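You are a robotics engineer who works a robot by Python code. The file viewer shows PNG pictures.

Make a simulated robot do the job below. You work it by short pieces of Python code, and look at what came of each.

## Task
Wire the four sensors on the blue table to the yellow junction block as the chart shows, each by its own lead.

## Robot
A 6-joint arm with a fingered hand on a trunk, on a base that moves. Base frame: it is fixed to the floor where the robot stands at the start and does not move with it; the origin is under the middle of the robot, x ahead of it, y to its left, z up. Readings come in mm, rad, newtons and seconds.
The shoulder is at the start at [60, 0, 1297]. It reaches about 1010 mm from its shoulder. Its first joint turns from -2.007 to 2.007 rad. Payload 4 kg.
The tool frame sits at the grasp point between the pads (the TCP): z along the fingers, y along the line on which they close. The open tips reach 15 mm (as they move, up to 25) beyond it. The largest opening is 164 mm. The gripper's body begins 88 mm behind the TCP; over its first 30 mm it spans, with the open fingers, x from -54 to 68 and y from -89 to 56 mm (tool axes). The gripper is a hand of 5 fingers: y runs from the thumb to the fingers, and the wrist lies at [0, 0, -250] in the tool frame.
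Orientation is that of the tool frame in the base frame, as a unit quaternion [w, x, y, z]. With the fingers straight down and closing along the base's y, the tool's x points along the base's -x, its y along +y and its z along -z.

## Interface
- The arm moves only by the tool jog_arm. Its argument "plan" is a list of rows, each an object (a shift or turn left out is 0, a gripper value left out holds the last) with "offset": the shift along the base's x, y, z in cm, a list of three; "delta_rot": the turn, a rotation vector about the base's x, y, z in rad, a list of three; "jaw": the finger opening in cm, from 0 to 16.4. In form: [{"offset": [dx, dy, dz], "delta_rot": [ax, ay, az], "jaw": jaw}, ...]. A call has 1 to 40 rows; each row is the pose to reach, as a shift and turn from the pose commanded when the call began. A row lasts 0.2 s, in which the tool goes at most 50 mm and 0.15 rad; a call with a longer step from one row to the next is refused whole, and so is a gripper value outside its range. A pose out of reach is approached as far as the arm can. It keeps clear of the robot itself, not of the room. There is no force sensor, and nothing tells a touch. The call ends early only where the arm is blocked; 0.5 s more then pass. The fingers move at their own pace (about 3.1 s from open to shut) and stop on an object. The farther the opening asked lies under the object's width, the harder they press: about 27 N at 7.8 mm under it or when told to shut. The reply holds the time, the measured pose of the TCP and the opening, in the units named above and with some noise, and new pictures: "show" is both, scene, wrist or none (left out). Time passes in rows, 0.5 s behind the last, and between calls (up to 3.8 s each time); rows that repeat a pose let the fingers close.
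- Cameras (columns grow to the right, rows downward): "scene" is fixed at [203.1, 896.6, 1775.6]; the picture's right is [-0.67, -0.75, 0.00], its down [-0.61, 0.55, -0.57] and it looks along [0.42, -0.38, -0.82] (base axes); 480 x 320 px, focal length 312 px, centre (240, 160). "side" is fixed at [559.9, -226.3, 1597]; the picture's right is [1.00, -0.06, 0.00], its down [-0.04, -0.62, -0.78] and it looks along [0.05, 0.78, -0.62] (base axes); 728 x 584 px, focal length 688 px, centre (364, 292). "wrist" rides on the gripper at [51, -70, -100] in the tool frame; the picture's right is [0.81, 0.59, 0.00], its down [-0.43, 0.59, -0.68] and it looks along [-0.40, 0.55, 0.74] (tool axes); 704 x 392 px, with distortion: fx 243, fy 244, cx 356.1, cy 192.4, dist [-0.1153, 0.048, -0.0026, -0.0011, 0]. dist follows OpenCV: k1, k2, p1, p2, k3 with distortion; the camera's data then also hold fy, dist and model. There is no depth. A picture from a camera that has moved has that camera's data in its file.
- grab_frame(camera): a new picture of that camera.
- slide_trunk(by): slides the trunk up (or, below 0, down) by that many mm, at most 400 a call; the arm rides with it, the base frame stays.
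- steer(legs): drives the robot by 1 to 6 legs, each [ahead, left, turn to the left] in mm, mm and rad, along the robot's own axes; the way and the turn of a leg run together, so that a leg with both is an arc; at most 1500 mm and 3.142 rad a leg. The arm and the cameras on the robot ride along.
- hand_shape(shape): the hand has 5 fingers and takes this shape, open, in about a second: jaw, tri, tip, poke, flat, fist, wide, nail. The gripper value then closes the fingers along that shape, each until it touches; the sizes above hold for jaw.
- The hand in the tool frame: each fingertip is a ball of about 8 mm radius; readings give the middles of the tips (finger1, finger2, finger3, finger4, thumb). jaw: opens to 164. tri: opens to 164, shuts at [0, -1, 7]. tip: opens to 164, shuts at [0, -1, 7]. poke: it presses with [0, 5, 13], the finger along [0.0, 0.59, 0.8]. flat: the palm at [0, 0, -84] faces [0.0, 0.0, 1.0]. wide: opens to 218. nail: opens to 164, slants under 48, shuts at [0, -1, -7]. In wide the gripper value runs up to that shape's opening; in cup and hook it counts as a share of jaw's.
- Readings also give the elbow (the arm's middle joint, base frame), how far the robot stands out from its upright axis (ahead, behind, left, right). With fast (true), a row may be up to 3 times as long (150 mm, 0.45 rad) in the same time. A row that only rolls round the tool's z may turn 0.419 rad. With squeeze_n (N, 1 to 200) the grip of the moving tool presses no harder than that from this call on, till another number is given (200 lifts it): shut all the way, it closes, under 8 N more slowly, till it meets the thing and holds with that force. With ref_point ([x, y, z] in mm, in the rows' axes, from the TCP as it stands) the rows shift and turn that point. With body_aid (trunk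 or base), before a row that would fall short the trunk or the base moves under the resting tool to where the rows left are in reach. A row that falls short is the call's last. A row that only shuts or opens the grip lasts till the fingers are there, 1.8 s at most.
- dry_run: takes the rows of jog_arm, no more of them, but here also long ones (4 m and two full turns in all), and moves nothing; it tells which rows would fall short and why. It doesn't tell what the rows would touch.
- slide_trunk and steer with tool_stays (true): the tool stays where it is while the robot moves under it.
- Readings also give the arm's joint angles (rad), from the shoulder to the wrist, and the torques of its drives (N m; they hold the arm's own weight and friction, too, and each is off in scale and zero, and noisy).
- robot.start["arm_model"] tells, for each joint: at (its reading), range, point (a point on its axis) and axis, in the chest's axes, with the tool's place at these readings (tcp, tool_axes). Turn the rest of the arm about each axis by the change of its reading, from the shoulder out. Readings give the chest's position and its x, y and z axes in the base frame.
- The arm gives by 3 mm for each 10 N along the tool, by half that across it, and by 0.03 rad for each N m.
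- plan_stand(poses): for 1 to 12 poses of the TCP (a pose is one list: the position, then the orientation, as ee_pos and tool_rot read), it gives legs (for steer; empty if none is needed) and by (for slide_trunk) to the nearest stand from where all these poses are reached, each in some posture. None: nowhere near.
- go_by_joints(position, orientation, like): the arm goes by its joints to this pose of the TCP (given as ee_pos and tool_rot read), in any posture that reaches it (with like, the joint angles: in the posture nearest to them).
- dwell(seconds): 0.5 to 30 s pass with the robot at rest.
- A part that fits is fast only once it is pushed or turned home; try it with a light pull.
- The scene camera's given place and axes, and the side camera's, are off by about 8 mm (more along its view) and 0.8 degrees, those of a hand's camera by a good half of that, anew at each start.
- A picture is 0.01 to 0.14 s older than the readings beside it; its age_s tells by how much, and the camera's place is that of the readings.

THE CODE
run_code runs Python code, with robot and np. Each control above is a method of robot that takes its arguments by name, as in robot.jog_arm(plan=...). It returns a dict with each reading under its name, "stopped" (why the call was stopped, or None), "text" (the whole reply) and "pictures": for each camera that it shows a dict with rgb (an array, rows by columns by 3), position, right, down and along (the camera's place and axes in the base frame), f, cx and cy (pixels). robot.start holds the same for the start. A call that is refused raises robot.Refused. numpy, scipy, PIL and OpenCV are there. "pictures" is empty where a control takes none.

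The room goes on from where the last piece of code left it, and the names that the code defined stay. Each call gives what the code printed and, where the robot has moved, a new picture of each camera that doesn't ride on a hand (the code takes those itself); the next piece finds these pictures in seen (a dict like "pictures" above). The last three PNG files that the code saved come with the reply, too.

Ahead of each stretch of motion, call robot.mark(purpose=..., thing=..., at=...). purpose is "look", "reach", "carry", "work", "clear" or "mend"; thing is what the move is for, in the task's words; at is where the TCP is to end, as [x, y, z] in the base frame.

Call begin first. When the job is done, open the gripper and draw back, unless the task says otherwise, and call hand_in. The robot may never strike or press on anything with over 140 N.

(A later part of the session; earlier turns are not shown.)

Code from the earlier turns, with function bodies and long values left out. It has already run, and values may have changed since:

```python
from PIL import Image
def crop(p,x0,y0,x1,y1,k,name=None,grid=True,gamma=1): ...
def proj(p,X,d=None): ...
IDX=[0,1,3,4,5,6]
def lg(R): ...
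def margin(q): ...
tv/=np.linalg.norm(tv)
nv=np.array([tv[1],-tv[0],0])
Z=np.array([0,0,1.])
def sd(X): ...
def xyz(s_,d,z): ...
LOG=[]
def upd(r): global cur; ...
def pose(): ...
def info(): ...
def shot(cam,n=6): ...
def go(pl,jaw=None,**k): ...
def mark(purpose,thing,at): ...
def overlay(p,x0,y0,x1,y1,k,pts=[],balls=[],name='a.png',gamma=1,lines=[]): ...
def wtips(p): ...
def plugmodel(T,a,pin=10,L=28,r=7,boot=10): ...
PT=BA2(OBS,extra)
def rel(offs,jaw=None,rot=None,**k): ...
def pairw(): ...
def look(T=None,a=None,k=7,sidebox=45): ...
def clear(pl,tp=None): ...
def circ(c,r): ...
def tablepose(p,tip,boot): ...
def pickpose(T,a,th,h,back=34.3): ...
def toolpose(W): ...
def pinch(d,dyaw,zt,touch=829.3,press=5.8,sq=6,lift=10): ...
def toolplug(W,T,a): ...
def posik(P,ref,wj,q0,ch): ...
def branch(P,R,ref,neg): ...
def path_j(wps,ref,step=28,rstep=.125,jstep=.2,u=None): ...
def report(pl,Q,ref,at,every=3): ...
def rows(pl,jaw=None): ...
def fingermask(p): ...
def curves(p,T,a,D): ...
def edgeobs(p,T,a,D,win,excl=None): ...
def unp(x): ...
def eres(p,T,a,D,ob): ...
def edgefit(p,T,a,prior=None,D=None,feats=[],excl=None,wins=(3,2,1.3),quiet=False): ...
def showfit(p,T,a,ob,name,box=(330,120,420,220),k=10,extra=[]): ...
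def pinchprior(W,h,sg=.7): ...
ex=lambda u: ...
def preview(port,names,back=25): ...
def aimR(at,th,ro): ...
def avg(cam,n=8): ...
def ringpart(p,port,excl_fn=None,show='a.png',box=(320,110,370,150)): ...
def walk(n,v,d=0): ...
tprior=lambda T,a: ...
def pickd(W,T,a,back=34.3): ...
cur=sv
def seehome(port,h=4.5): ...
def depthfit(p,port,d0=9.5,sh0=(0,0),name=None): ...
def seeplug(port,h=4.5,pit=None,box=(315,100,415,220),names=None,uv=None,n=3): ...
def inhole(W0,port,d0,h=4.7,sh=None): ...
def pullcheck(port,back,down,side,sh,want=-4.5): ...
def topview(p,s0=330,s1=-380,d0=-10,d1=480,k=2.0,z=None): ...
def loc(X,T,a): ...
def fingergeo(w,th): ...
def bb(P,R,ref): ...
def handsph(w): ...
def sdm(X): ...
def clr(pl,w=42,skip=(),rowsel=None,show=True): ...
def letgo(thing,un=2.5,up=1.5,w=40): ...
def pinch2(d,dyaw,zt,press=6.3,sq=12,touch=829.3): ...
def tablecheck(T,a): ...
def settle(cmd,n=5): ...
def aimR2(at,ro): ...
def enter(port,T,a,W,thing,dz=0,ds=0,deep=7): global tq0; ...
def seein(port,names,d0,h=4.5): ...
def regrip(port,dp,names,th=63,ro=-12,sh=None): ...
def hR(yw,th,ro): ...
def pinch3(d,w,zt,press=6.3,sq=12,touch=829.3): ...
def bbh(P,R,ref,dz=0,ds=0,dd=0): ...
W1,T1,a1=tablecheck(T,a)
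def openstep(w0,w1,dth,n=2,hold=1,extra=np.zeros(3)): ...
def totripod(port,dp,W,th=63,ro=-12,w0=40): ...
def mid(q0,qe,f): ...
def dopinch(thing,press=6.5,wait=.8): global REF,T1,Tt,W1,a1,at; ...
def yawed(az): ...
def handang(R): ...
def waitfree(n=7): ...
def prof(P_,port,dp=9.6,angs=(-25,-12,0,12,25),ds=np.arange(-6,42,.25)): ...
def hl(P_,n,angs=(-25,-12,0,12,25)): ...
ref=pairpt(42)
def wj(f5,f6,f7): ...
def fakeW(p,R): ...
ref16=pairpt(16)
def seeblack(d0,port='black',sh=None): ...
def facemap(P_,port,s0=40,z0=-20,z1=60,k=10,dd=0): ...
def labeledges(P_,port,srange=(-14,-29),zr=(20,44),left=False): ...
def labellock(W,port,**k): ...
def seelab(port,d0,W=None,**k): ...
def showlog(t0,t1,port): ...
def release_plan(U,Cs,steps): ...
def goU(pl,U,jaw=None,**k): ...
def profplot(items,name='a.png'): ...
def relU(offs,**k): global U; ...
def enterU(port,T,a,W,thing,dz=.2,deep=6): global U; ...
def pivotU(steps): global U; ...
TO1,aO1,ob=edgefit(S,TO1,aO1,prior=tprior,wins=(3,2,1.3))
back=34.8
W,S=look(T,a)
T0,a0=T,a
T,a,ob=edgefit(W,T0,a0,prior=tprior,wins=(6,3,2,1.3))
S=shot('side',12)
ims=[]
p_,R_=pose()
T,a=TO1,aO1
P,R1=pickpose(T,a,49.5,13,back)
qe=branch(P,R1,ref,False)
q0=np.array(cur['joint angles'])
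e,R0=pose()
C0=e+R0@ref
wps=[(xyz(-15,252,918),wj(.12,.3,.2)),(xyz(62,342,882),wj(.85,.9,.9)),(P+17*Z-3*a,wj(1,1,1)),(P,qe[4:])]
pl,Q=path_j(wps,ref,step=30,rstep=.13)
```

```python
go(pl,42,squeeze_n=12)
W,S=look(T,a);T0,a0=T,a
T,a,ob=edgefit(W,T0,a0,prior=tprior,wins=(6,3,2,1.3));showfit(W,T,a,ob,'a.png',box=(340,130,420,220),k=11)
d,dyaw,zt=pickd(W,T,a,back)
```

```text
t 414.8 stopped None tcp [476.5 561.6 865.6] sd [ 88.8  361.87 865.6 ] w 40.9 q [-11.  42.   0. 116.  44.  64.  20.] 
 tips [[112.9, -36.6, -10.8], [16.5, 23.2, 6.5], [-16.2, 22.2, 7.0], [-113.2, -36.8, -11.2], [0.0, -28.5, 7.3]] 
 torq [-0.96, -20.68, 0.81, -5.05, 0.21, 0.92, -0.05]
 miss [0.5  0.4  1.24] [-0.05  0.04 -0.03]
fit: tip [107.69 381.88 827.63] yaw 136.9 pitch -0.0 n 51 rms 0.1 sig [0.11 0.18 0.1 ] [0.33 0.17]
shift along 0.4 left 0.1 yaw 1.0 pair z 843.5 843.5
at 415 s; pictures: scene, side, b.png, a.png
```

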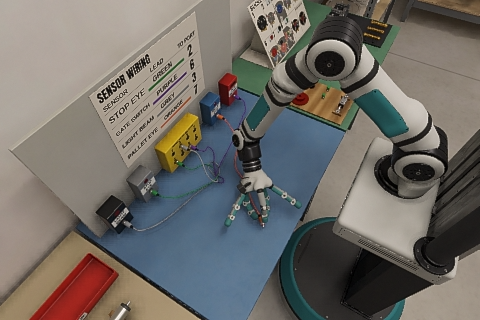

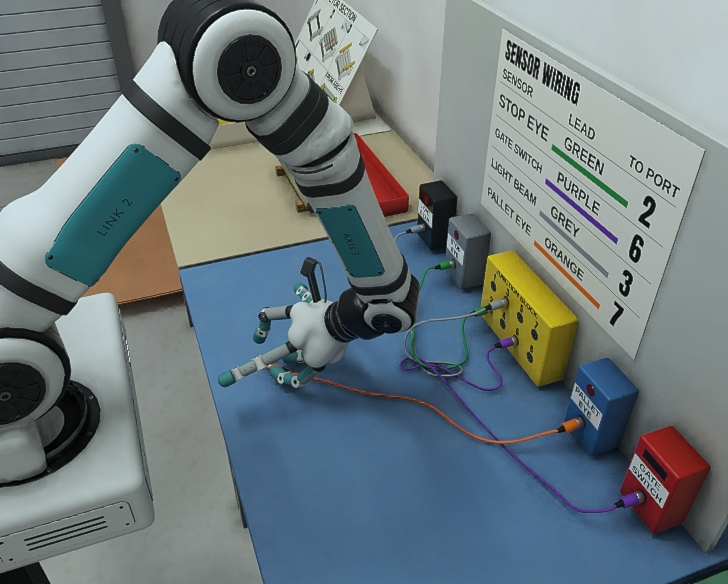

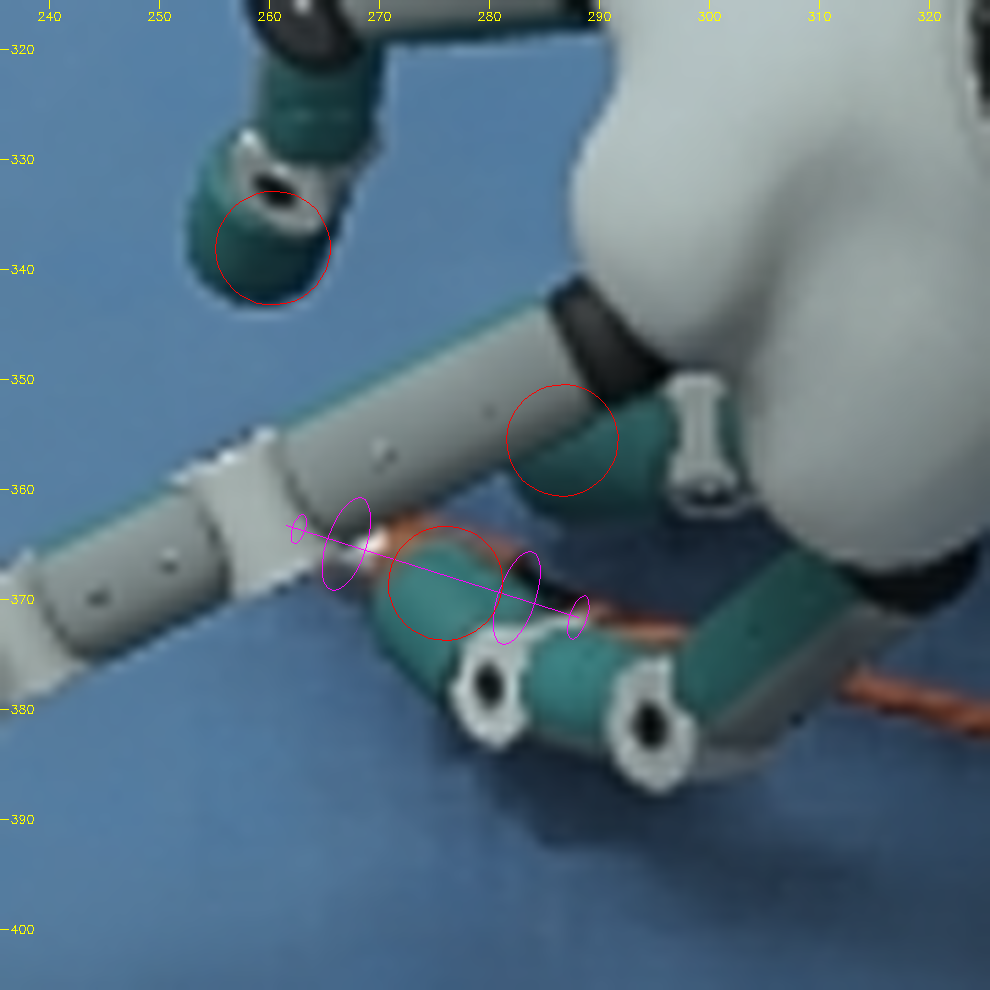

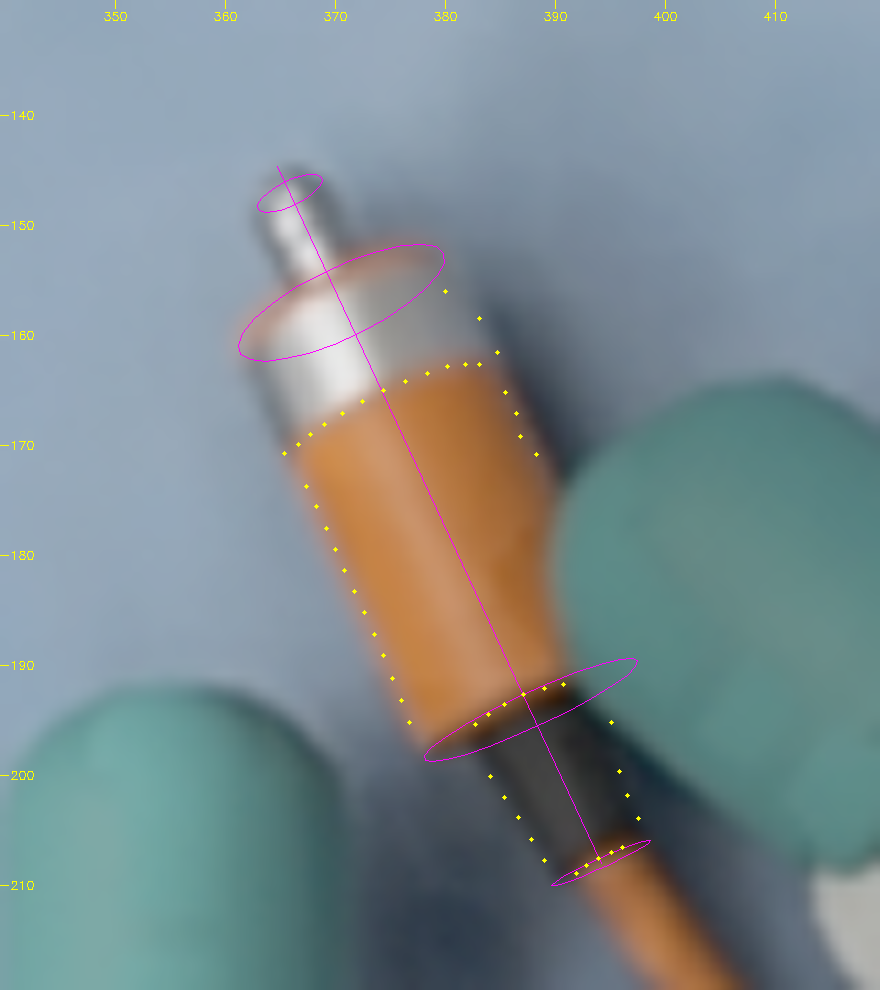

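```python
dopinch('orange lead plug for port 7',press=6.8)
```

```text
t 421.1 stopped None tcp [474.9 560.7 844.3] sd [ 88.41 363.66 844.3 ] w 22.3 q [-11.  46.   0. 114.  44.  63.  18.] 
 tips [[89.0, -28.6, 4.4], [11.6, 8.2, 4.0], [-11.5, 8.9, 2.5], [-89.3, -28.4, 4.9], [0.1, -6.8, 0.3]] 
 torq [-1.07, -21.4, 0.84, -4.74, 0.28, 0.87, -0.1]
t 423.8 stopped None tcp [474.9 560.7 844.3] sd [ 88.41 363.66 844.3 ] w 22.3 q [-11.  46.   0. 114.  44.  63.  18.] 
 tips [[89.0, -28.6, 4.4], [11.6, 8.2, 4.0], [-11.5, 8.9, 2.5], [-89.3, -28.4, 4.9], [0.1, -6.8, 0.3]] 
 torq [-0.85, -21.41, 0.77, -4.61, 0.26, 0.88, -0.08]
pair [ 86.32 361.39 835.69]
[(421.1, 22.3, [11.6, 8.2, 4.0], [-11.5, 8.9, 2.5], -89.3), (421.8, 22.3, [11.6, 8.2, 4.0], [-11.5, 8.9, 2.5], -89.3), (422.5, 22.3, [11.6, 8.2, 4.0], [-11.5, 8.9, 2.5], -89.3), (423.2, 22.3, [11.6, 8.2, 4.0], [-11.5, 8.9, 2.5], -89.3), (423.8, 22.3, [11.6, 8.2, 4.0], [-11.5, 8.9, 2.5], -89.3), (424.7, 22.3, [11.6, 8.2, 4.0], [-11.5, 8.9, 2.5], -89.3)]
fit: tip [110.6  388.48 827.61] yaw 136.1 pitch -0.0 n 25 rms 0.21 sig [0.13 0.2  0.1 ] [0.36 0.17]
tip in tool [-1.37 -8.54 36.69] theta 49.5 yaw 0.8 pinch behind tip 36.5 pair above axis 8.7 lat 2.0
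pic-reading [0.45 0.55 0.64]
tip in tool [-1.37 -8.54 36.69] theta 49.5 yaw 0.8 pinch behind tip 36.5 pair above axis 8.7 lat 2.0
at 426 s; pictures: scene, side, a.png, b.png
```

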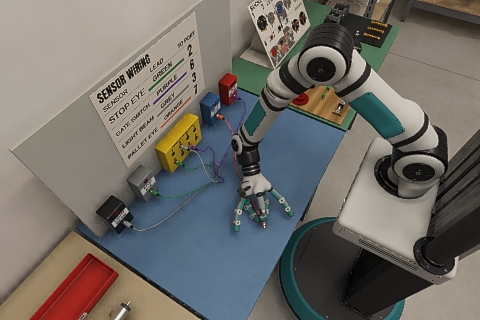

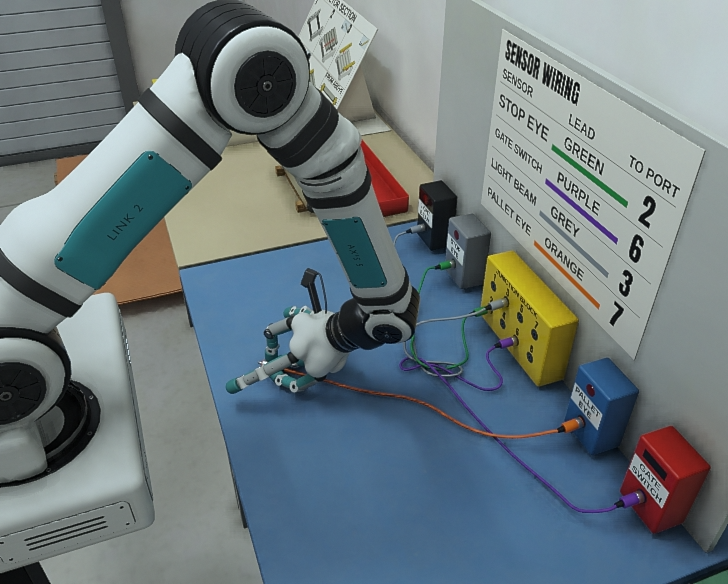

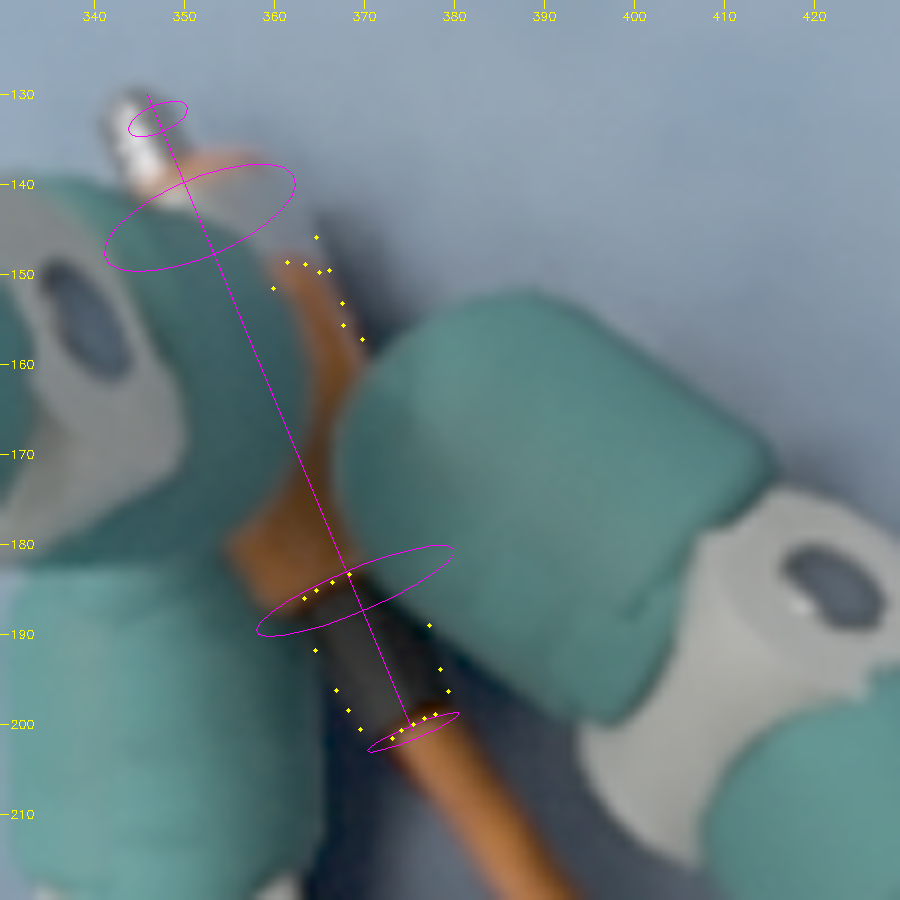

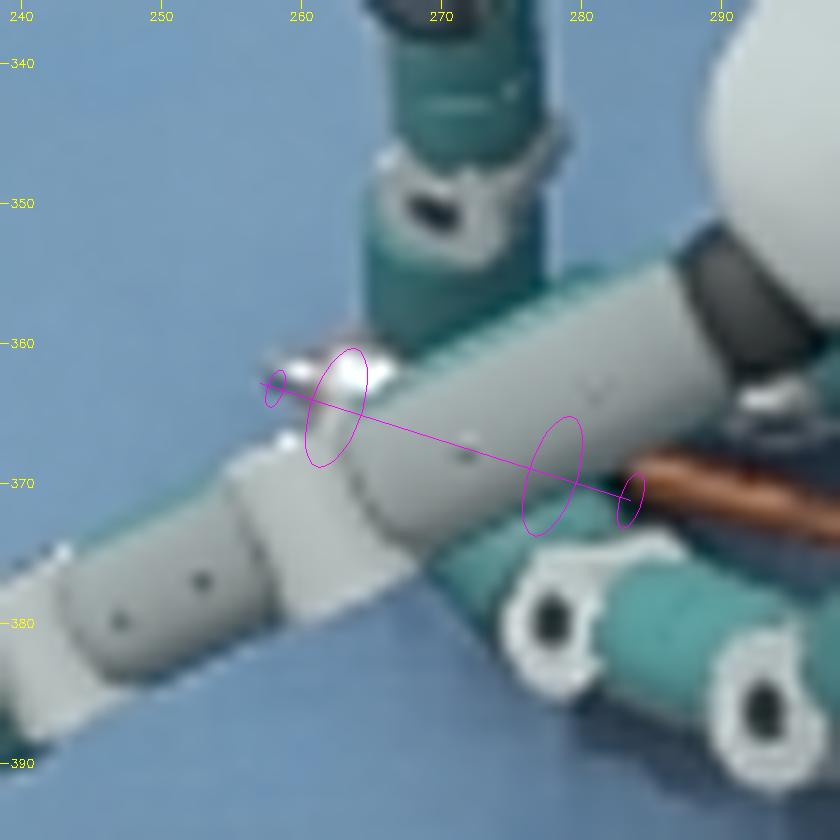

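```python
W=shot('wrist',8);S=shot('side',12)
def fit2(W,S,T,a,feats,wins=(3,2,1.3)):
    return edgefit(W,T,a,feats=feats,wins=wins,prior=lambda T_,a_:(T_-T)/10)
crop(S,250,352,296,380,26,'b.png',gamma=.7)
crop(W,330,120,400,215,10,'c.png',gamma=.6)
feats=[(S,np.array([258.7,361.9]),2.0,.25),(S,np.array([283.8,369.0]),48.,.3),(W,np.array([344.3,132.6]),2.0,.3)]
T2,a2,ob=fit2(W,S,T1+3*Z,a1,feats);toolplug(W,T2,a2)
A_=overlay(W,330,120,400,215,8,lines=plugmodel(T2,a2),balls=[(x,8) for x in wtips(W)],name=None,gamma=.6);B_=overlay(S,250,350,296,388,20,lines=plugmodel(T2,a2),name=None,gamma=.7)
Image.fromarray(np.hstack([A_,B_])).save('a.png')
for x in wtips(W): 
    o=x+toolpose(W)[0]-W['pose'][0]-T2;l=np.cross(Z,a2);print(round(o@a2,1),round(o@l,1),round(o@np.cross(a2,l),1))
```

```text
fit: tip [110.53 387.56 830.2 ] yaw 137.1 pitch -1.5 n 27 rms 0.39 sig [0.17 0.19 0.43] [0.37 0.75]
tip in tool [ -0.79 -10.02  34.44] theta 50.9 yaw -0.1 pinch behind tip 35.9 pair above axis 5.2 lat 0.8
-11.6 -89.8 33.0
-35.1 -12.3 5.0
-36.7 10.8 5.5
-11.3 88.4 33.1
-28.5 -0.9 19.0
at 431 s; pictures: b.png, c.png, a.png
```

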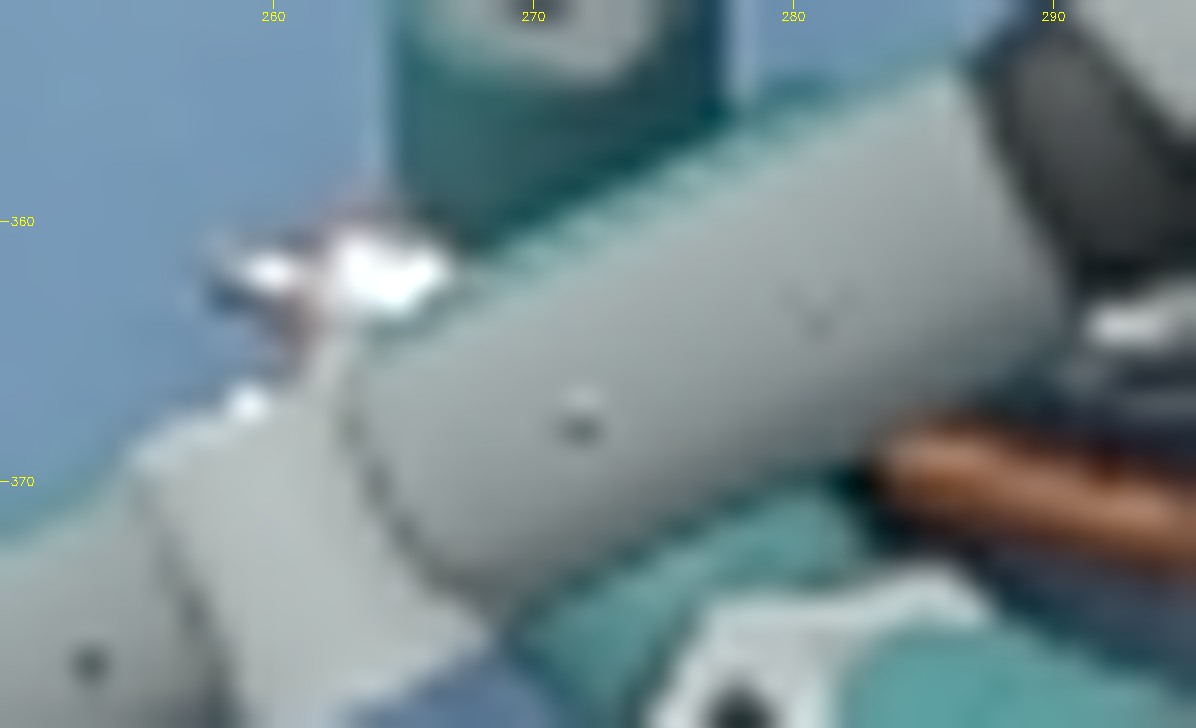

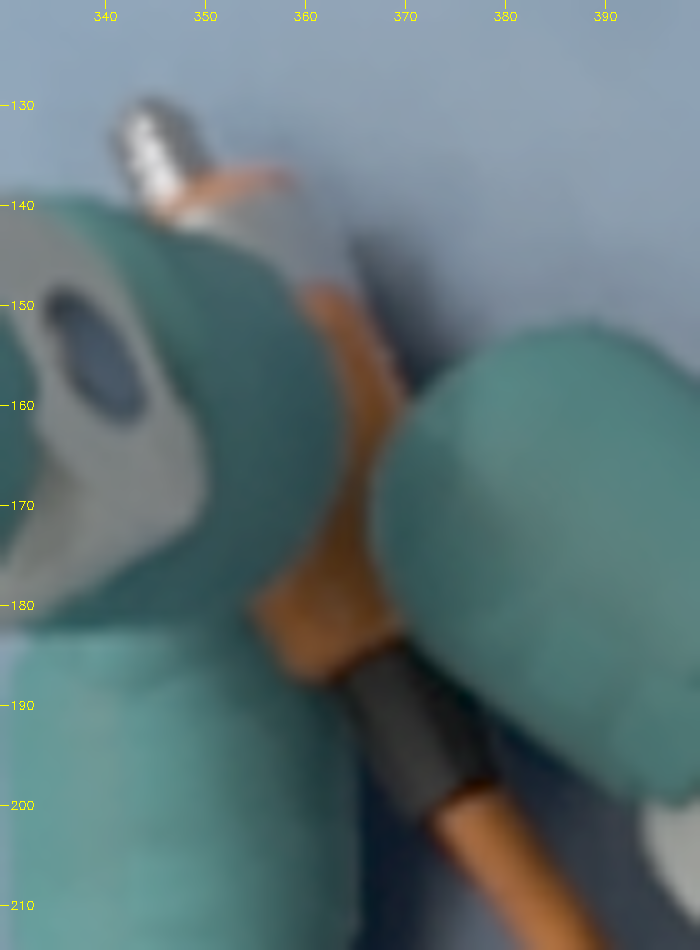

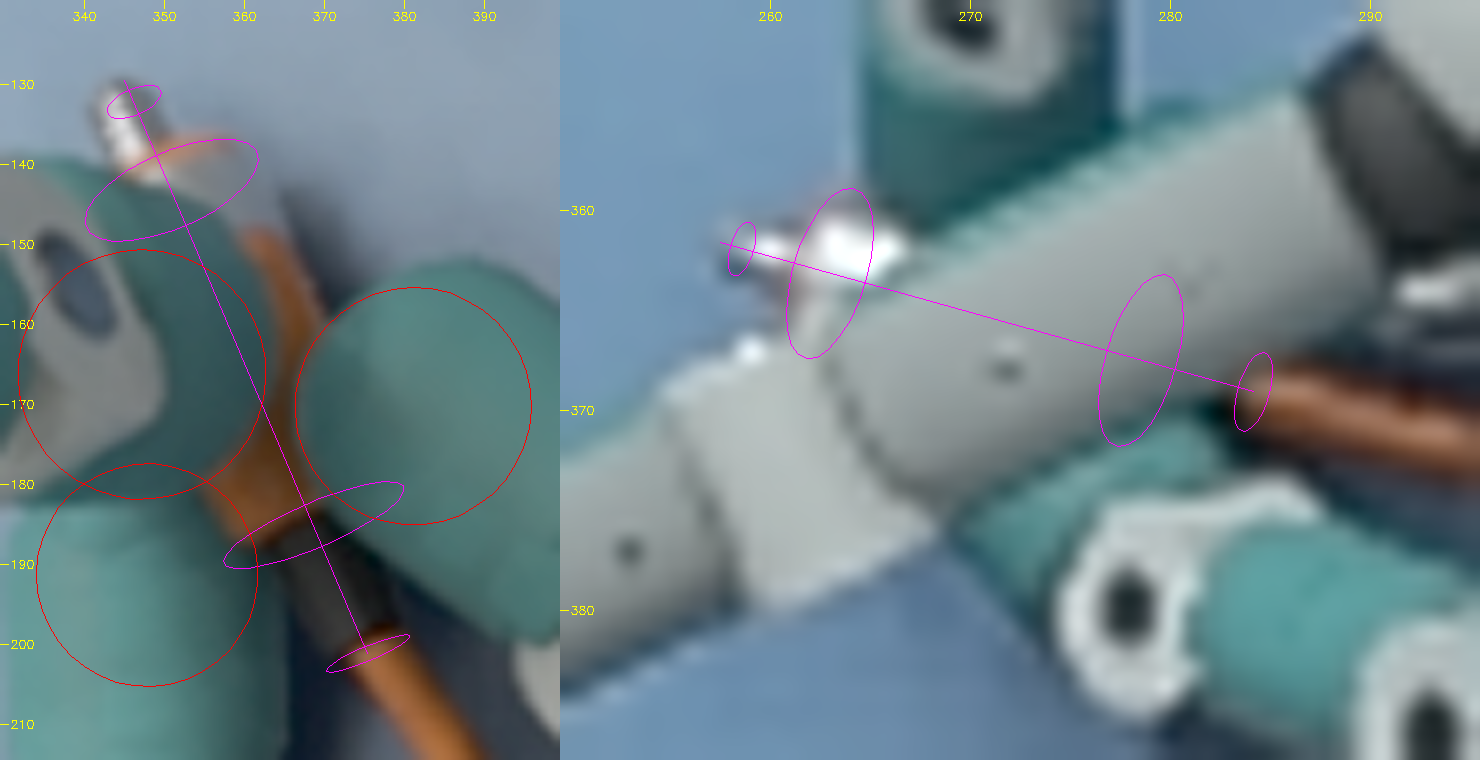

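```python
mark('mend','orange lead plug for port 7',pose()[0]+1.5*Z)
rel([1.5*Z+.5*a2,2*Z+1*a2],jaw=[25,25],squeeze_n=12)
for i in range(4):
    t=np.array(cur['fingertips'])
    if t[0,0]>109 and t[4,1]<-17: break
    upd(robot.dwell(seconds=.6));info()
print('pair',sd(pairw()))
W1,T1,a1=tablecheck(T2-7*a2-2.6*Z,a1)
```

```text
t 431.5 stopped None tcp [475.9 562.3 846. ] sd [ 89.65 362.24 846.  ] w 23.9 q [-11.  45.   0. 114.  44.  63.  18.] 
 tips [[111.3, -35.8, -8.5], [12.9, 15.2, 7.2], [-12.3, 14.4, 5.1], [-109.9, -35.8, -8.0], [0.7, -19.9, 7.5]] 
 torq [-1.16, -21.47, 0.93, -4.81, 0.19, 0.56, -0.02]
pair [ 86.46 358.45 830.76]
fit: tip [112.2  384.56 827.66] yaw 131.3 pitch -0.0 n 46 rms 0.43 sig [0.13 0.19 0.12] [0.43 0.18]
tip in tool [ 1.64 -4.68 36.68] theta 49.5 yaw 5.6 pinch behind tip 35.8 pair above axis 5.0 lat 2.2
pic-reading [-0.86  0.02  1.93]
at 432 s; pictures: scene, side, a.png, b.png
```

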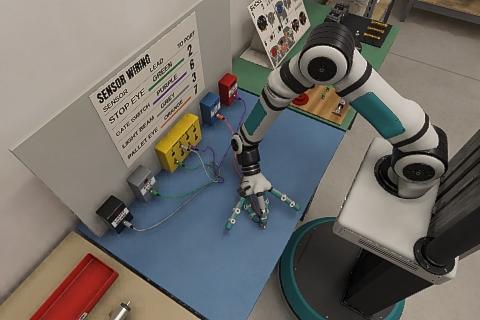

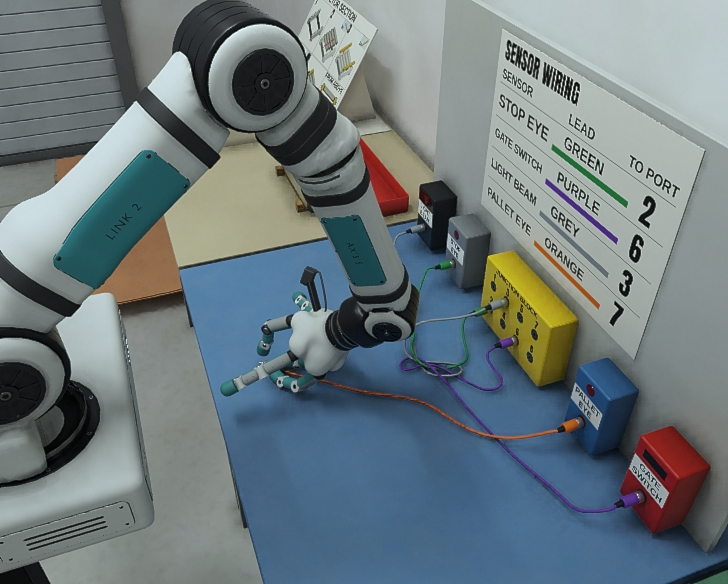

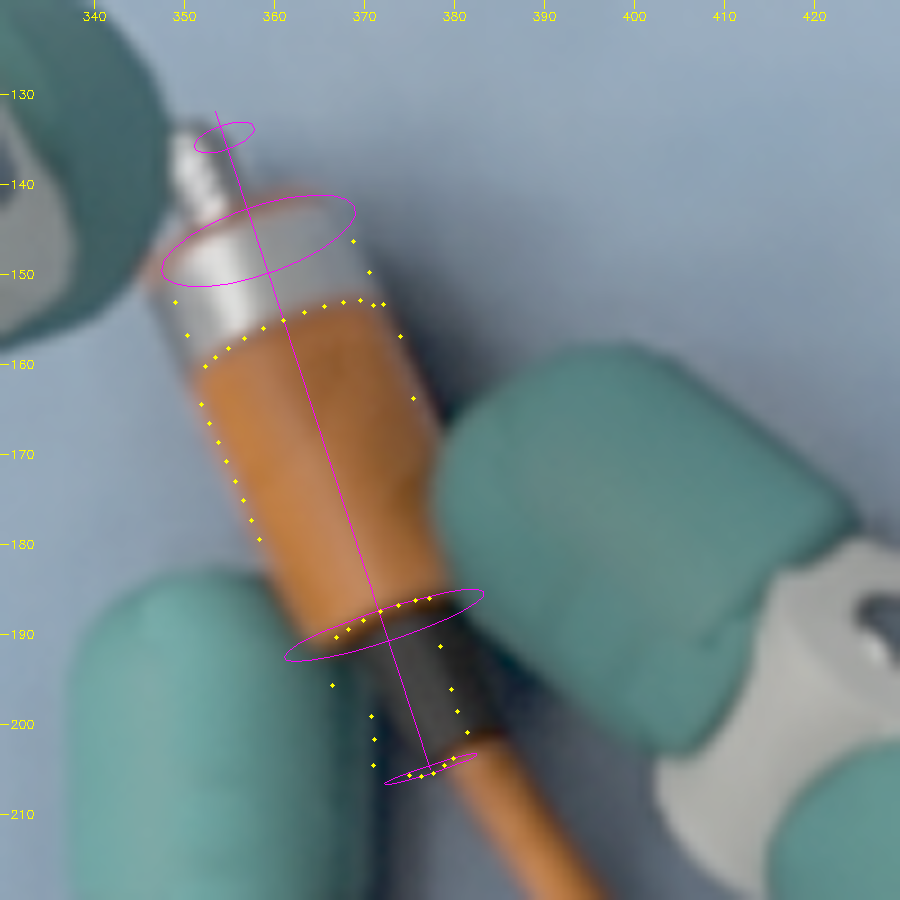

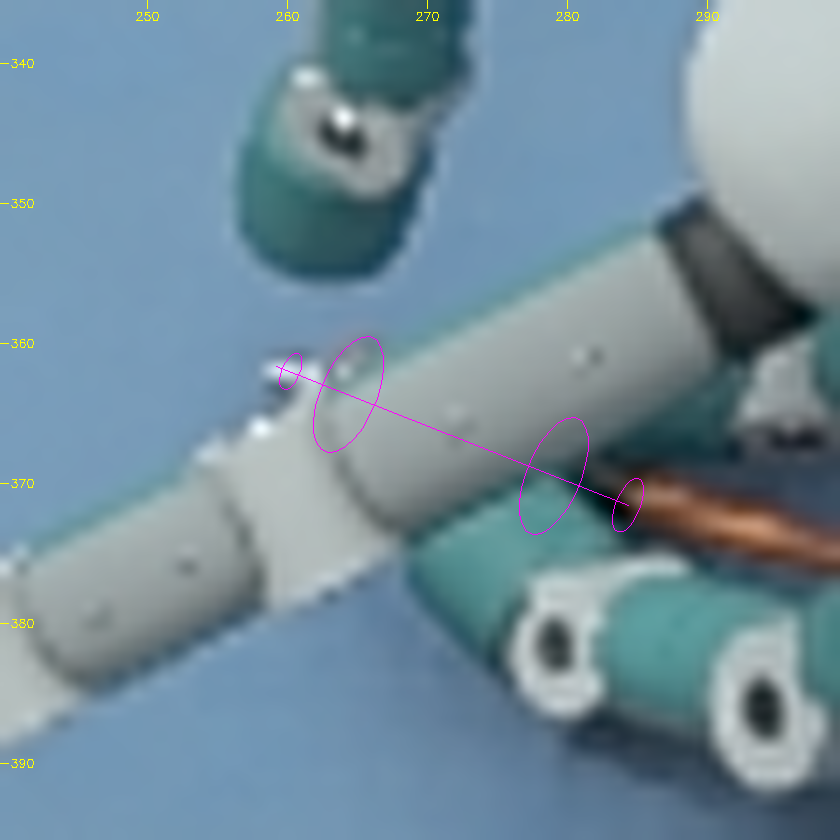

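```python
upd(robot.grab_frame(camera='wrist')) if False else None
W=shot('wrist',6);S=shot('side',8)
T,a=tablepose(W,(350.2,133),(381.3,202.5))
T,a,ob=edgefit(W,T,a,prior=tprior,wins=(2,1.5,1.3));toolplug(W,T,a)
showfit(W,T,a,ob,'a.png',box=(330,120,430,220),k=9)
overlay(S,250,350,296,388,20,lines=plugmodel(T,a),name='b.png',gamma=.7)
print(W['tips'],sd(pose()[0]),toolpose(W)[0]-pose()[0])
```

```text
tip [110.91 386.5  827.8 ] len 48.1 az rel 137.5
fit: tip [110.45 386.04 827.85] yaw 137.3 pitch -0.1 n 50 rms 0.33 sig [0.18 0.23 0.36] [0.41 0.2 ]
tip in tool [-0.62 -4.69 36.5 ] theta 49.6 yaw -0.3 pinch behind tip 35.7 pair above axis 4.8 lat 0.7
[[ 111.3  -35.8   -8.5]
 [  12.9   15.2    7.2]
 [ -12.3   14.4    5.1]
 [-109.9  -35.8   -8. ]
 [   0.7  -19.9    7.5]] [ 89.65 362.24 846.  ] [-0.88  0.02  1.99]
at 432 s; pictures: a.png, b.png
```

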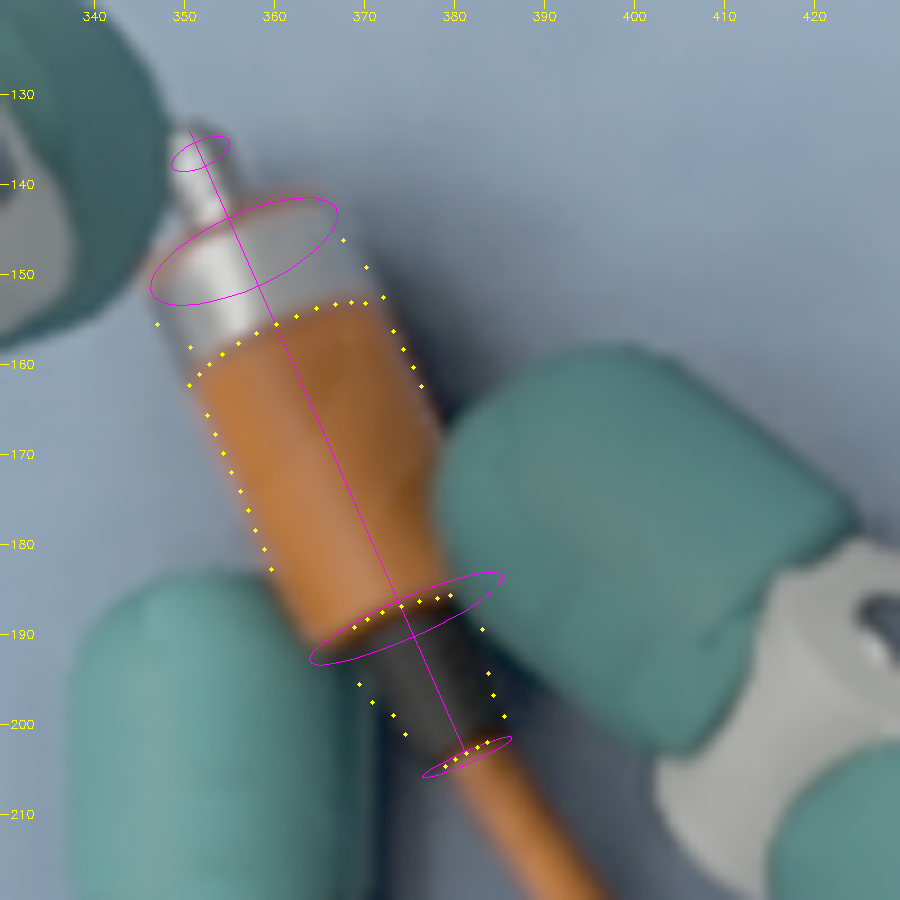

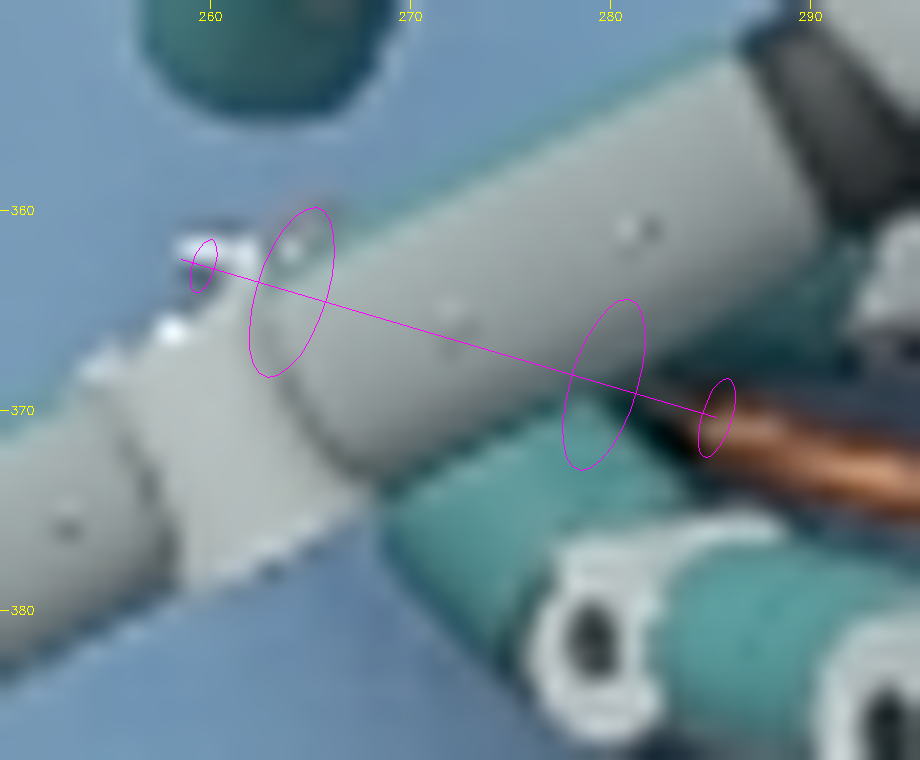

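```python
import inspect
info()
W,S=look(T,a)
print(sd(T),a,sd(pairw()))
```

```text
t 431.5 stopped None tcp [475.9 562.3 846. ] sd [ 89.65 362.24 846.  ] w 23.9 q [-11.  45.   0. 114.  44.  63.  18.] 
 tips [[111.3, -35.8, -8.5], [12.9, 15.2, 7.2], [-12.3, 14.4, 5.1], [-109.9, -35.8, -8.0], [0.7, -19.9, 7.5]] 
 torq [-1.16, -21.47, 0.93, -4.81, 0.19, 0.56, -0.02]
[110.45 386.04 827.85] [-0.9   0.43 -0.  ] [ 86.46 358.45 830.76]
at 432 s; pictures: a.png, b.png
```

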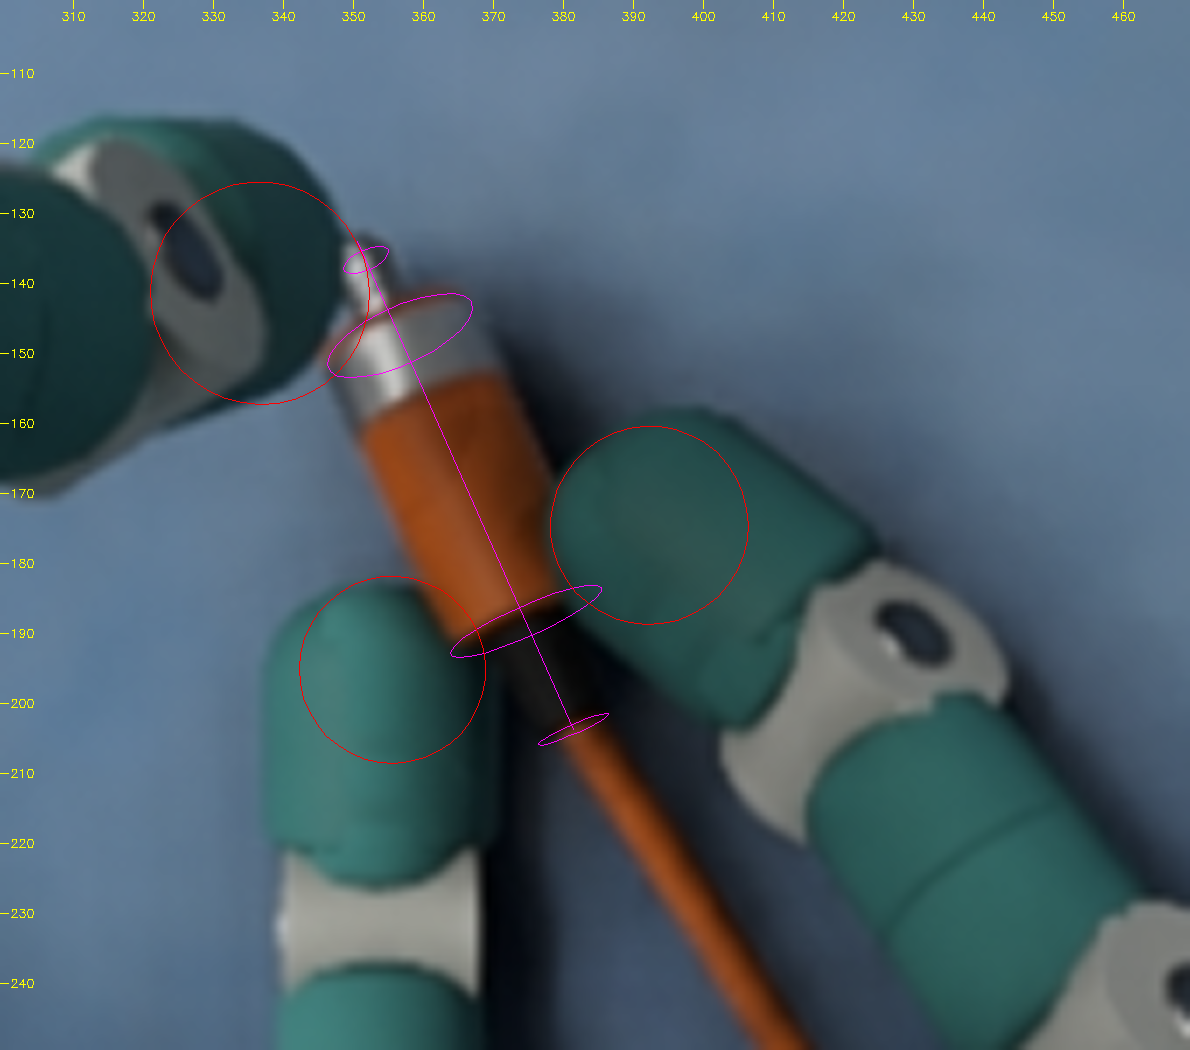

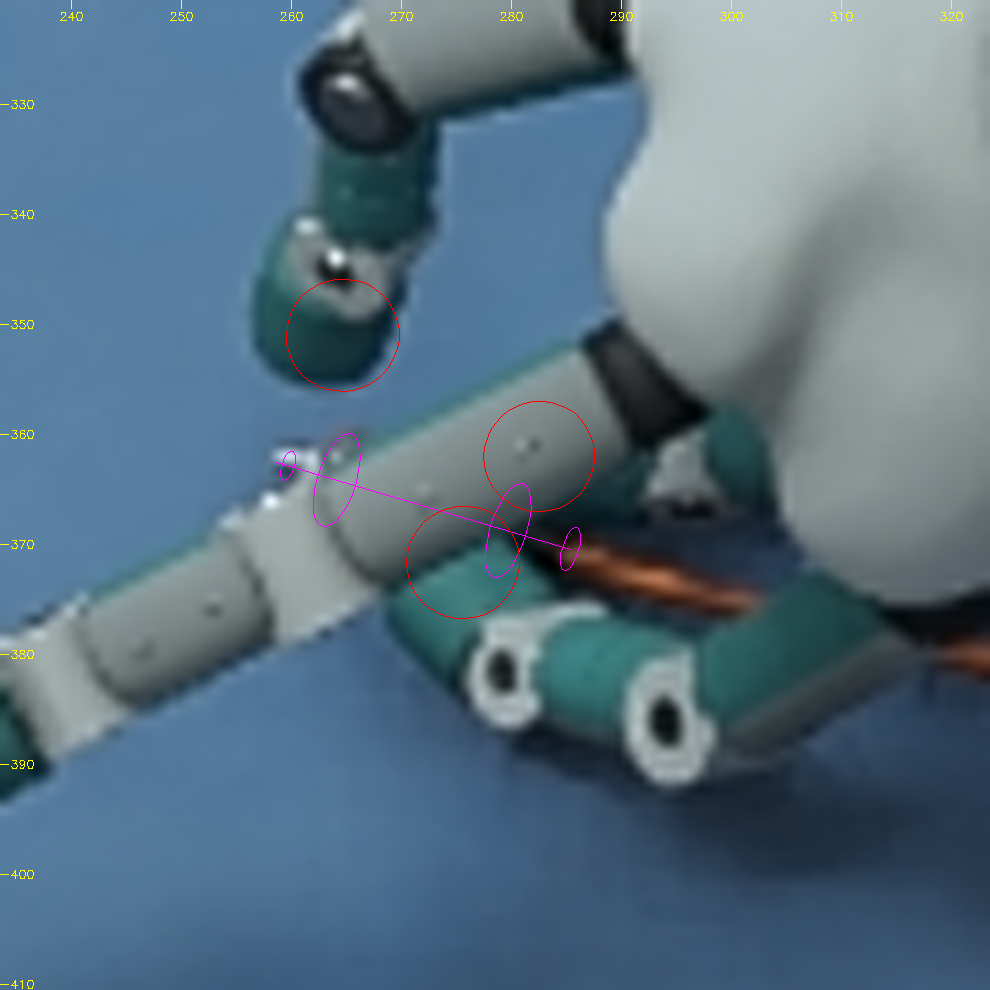

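```python
ah=np.array([a[0],a[1],0]);ah/=np.linalg.norm(ah)
mark('mend','orange lead plug',pose()[0]+1.7*ah-2.5*Z)
n0=len(LOG)
rel([0*ah,1.7*ah-0.8*Z,1.7*ah-1.8*Z,1.7*ah-2.4*Z,1.7*ah-2.6*Z],jaw=[31,31,26,21,16],squeeze_n=12)
for i in range(4):
    upd(robot.dwell(seconds=0.6));t=np.array(cur['fingertips'])
    if t[0,0]>109 and t[4,1]<-14.5 and t[1,1]>11 and t[2,1]>11: break
info();print('pair',sd(pairw()))
print([(r['time_s'],r['width'],r['fingertips'][1],r['fingertips'][2],r['fingertips'][3][0],r['fingertips'][4]) for r in LOG[n0:]])
W1,T1,a1=tablecheck(T-4.5*a,a)
```

```text
t 434.9 stopped None tcp [473.6 562.7 843.7] sd [ 90.7  364.32 843.7 ] w 16.7 q [-11.  45.   0. 115.  44.  63.  18.] 
 tips [[99.6, -32.0, 0.6], [13.0, 10.3, 6.0], [-12.1, 8.5, 4.6], [-96.4, -31.3, 0.5], [1.1, -9.2, 3.5]] 
 torq [-1.12, -21.61, 0.65, -4.55, 0.25, 0.84, -0.09]
t 435.6 stopped None tcp [472.7 563.4 844.6] sd [ 91.63 364.98 844.6 ] w 15.4 q [-11.  45.   0. 115.  44.  63.  18.] 
 tips [[113.4, -36.8, -10.6], [12.0, 12.8, 7.3], [-12.6, 12.9, 8.5], [-111.2, -35.9, -8.2], [0.6, -16.1, 7.4]] 
 torq [-0.73, -20.31, 0.75, -4.84, -0.04, -0.04, -0.03]
pair [ 89.82 363.53 829.69]
[(434.9, 16.7, [13.0, 10.3, 6.0], [-12.1, 8.5, 4.6], -96.4, [1.1, -9.2, 3.5]), (435.6, 15.4, [12.0, 12.8, 7.3], [-12.6, 12.9, 8.5], -111.2, [0.6, -16.1, 7.4])]
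fit: tip [114.13 389.67 827.68] yaw 135.4 pitch -0.1 n 47 rms 0.24 sig [0.13 0.2  0.14] [0.43 0.19]
tip in tool [ 0.31 -8.41 37.24] theta 49.6 yaw 1.5 pinch behind tip 36.1 pair above axis 2.8 lat 0.3
pic-reading [ 0.03 -0.84  0.84]
at 436 s; pictures: scene, side, a.png, b.png
```

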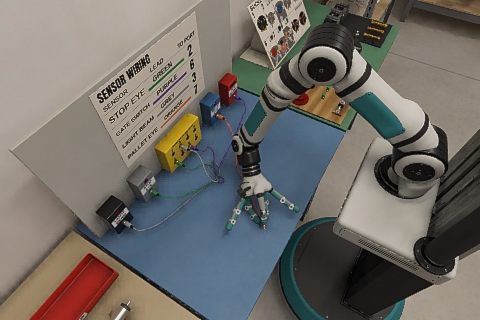

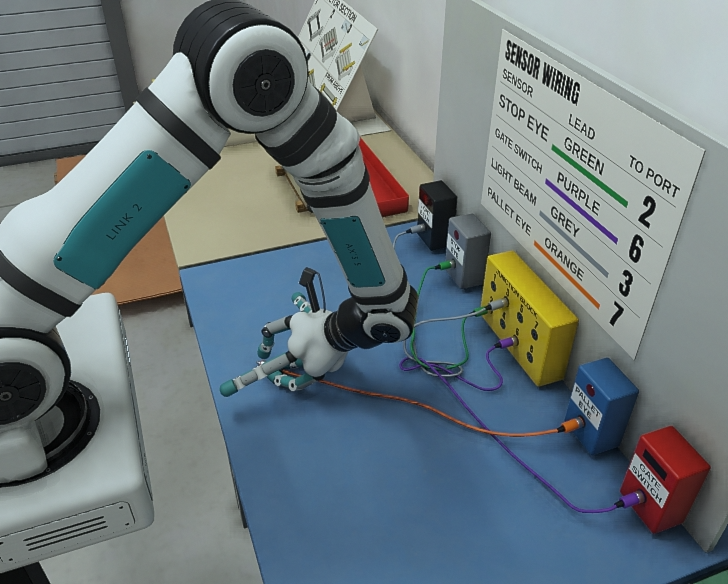

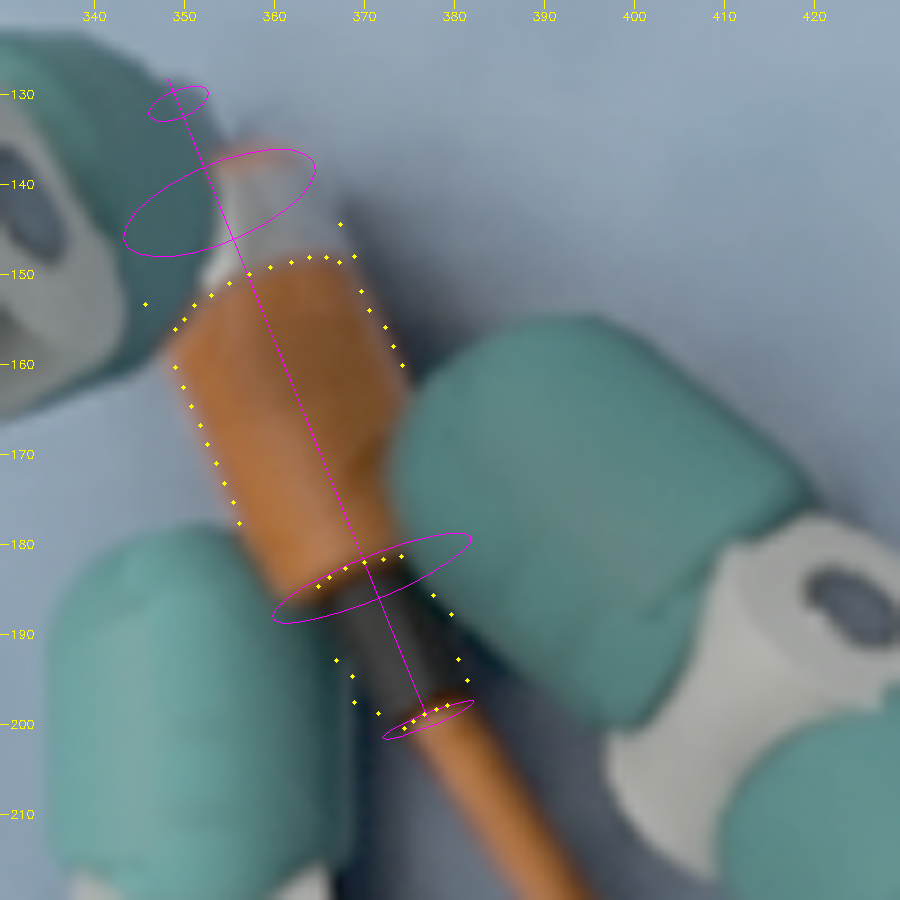

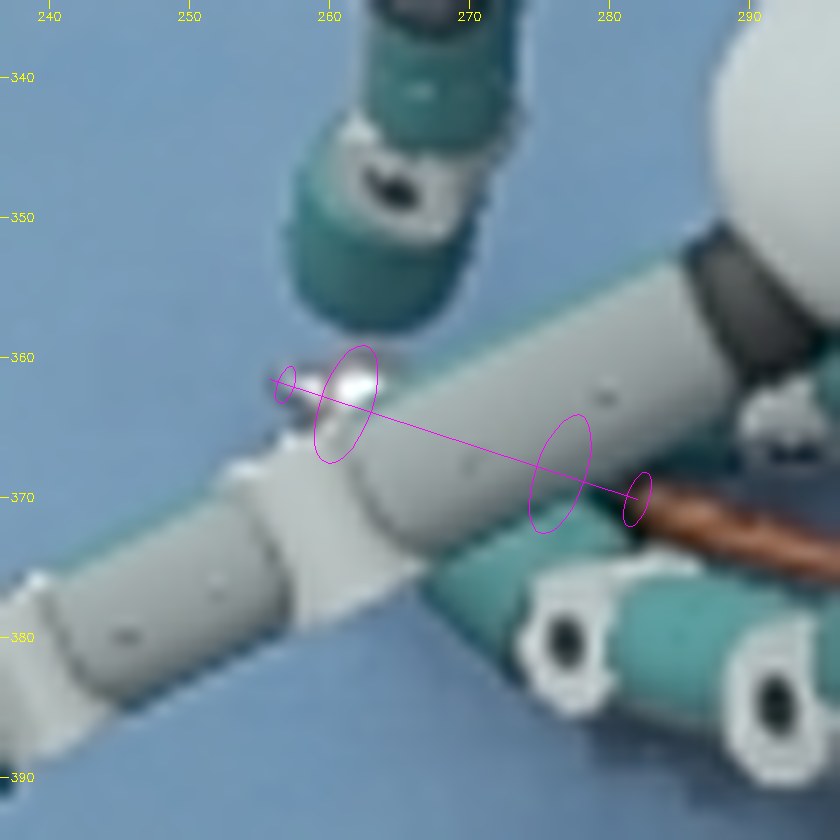

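```python
REF=(T1,a1,W1);Tt,at=toolplug(W1,T1,a1)
print({k:sd(v).round(1) for k,v in PT.items()})
print(IDX,ref16)
q0=np.array(cur['joint angles'])
for ro in (-12,-9,-6,-3,0):
    Rg=aimR2(at,ro);pg=PT['p7']-16.5*nv+1.3*Z-Rg@Tt;Pg=pg+Rg@ref16
    print(ro,np.degrees(branch(Pg,Rg,ref16,True)).round(),np.degrees(branch(Pg,Rg,ref16,False)).round())
```

```text
tip in tool [ 0.31 -8.41 37.24] theta 49.6 yaw 1.5 pinch behind tip 36.1 pair above axis 2.8 lat 0.3
{'p1': array([ 63.5,  -2.3, 910.8]), 'p2': array([ 63.5,  -2.3, 863.3]), 'p3': array([ 21.3,  -2.1, 910.7]), 'p4': array([ 21.3,  -2.1, 863.3]), 'p5': array([-21. ,  -1.9, 910.7]), 'p6': array([-20.9,  -1.9, 863.4]), 'p7': array([-63.1,  -1.8, 910.6]), 'p8': array([-63.1,  -1.8, 863.4]), 'blue': array([-199.2,   -1.4,  862.8]), 'red': array([-329.7,   -0.9,  862.8]), 'grey': array([200.3,  -2.9, 863. ]), 'black': array([330.1,  -3.1, 862.8]), 'chBL': array([209.1, -50.4, 974.3]), 'chBR': array([-211. ,  -49.2,  974.3]), 'oL': array([ 42.4, -50.9, 998.1]), 'oR': array([-125.7,  -50.3,  998.4]), 'yTR': array([-94.5,  -1.8, 950. ]), 'yTL': array([ 93.1,  -3.2, 949.2]), 'yBR': array([-93.2,  -4.1, 827.8]), 'yBL': array([ 93.5,  -3.7, 828.6]), 'G1b': array([-69.8, 391. , 828.2]), 'G1t': array([-76.9, 432.5, 827.6]), 'G2b': array([-108.1,  382.9,  827.7]), 'G2t': array([-116.5,  424.8,  827.6]), 'P1b': array([-211.6,  260.6,  828.1]), 'P1t': array([-253.2,  253.9,  825.8]), 'P2b': array([-206.1,  221.3,  828.1]), 'P2t': array([-247.4,  214. ,  824.6]), 'O1b': array([142.2, 378.1, 828.7]), 'O1t': array([ 99.8, 371.6, 829. ]), 'O2b': array([147.8, 339.2, 828.3]), 'O2t': array([106.1, 332. , 827.5]), 'Y1b': array([234.9, 224.7, 828.3]), 'Y2b': array([230.2, 185.1, 828.4])}
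[0, 1, 3, 4, 5, 6] [ 0.   12.94  6.5 ]
-12 [-13.  33.   0. 120.  40. -27. 142.] [ -13.   33.    0.  120. -140.   27.  -38.]
-9 [-12.  32.   0. 121.  34. -25. 149.] [ -12.   32.    0.  121. -146.   25.  -31.]
-6 [-10.  32.   0. 121.  27. -24. 156.] [ -10.   32.    0.  121. -153.   24.  -24.]
-3 [ -9.  32.   0. 121.  21. -23. 164.] [  -9.   32.    0.  121. -159.   23.  -16.]
0 [ -8.  32.   0. 121.  13. -23. 172.] [  -8.   32.    0.  121. -167.   23.   -8.]
at 436 s; pictures: none, as the robot has not moved
```

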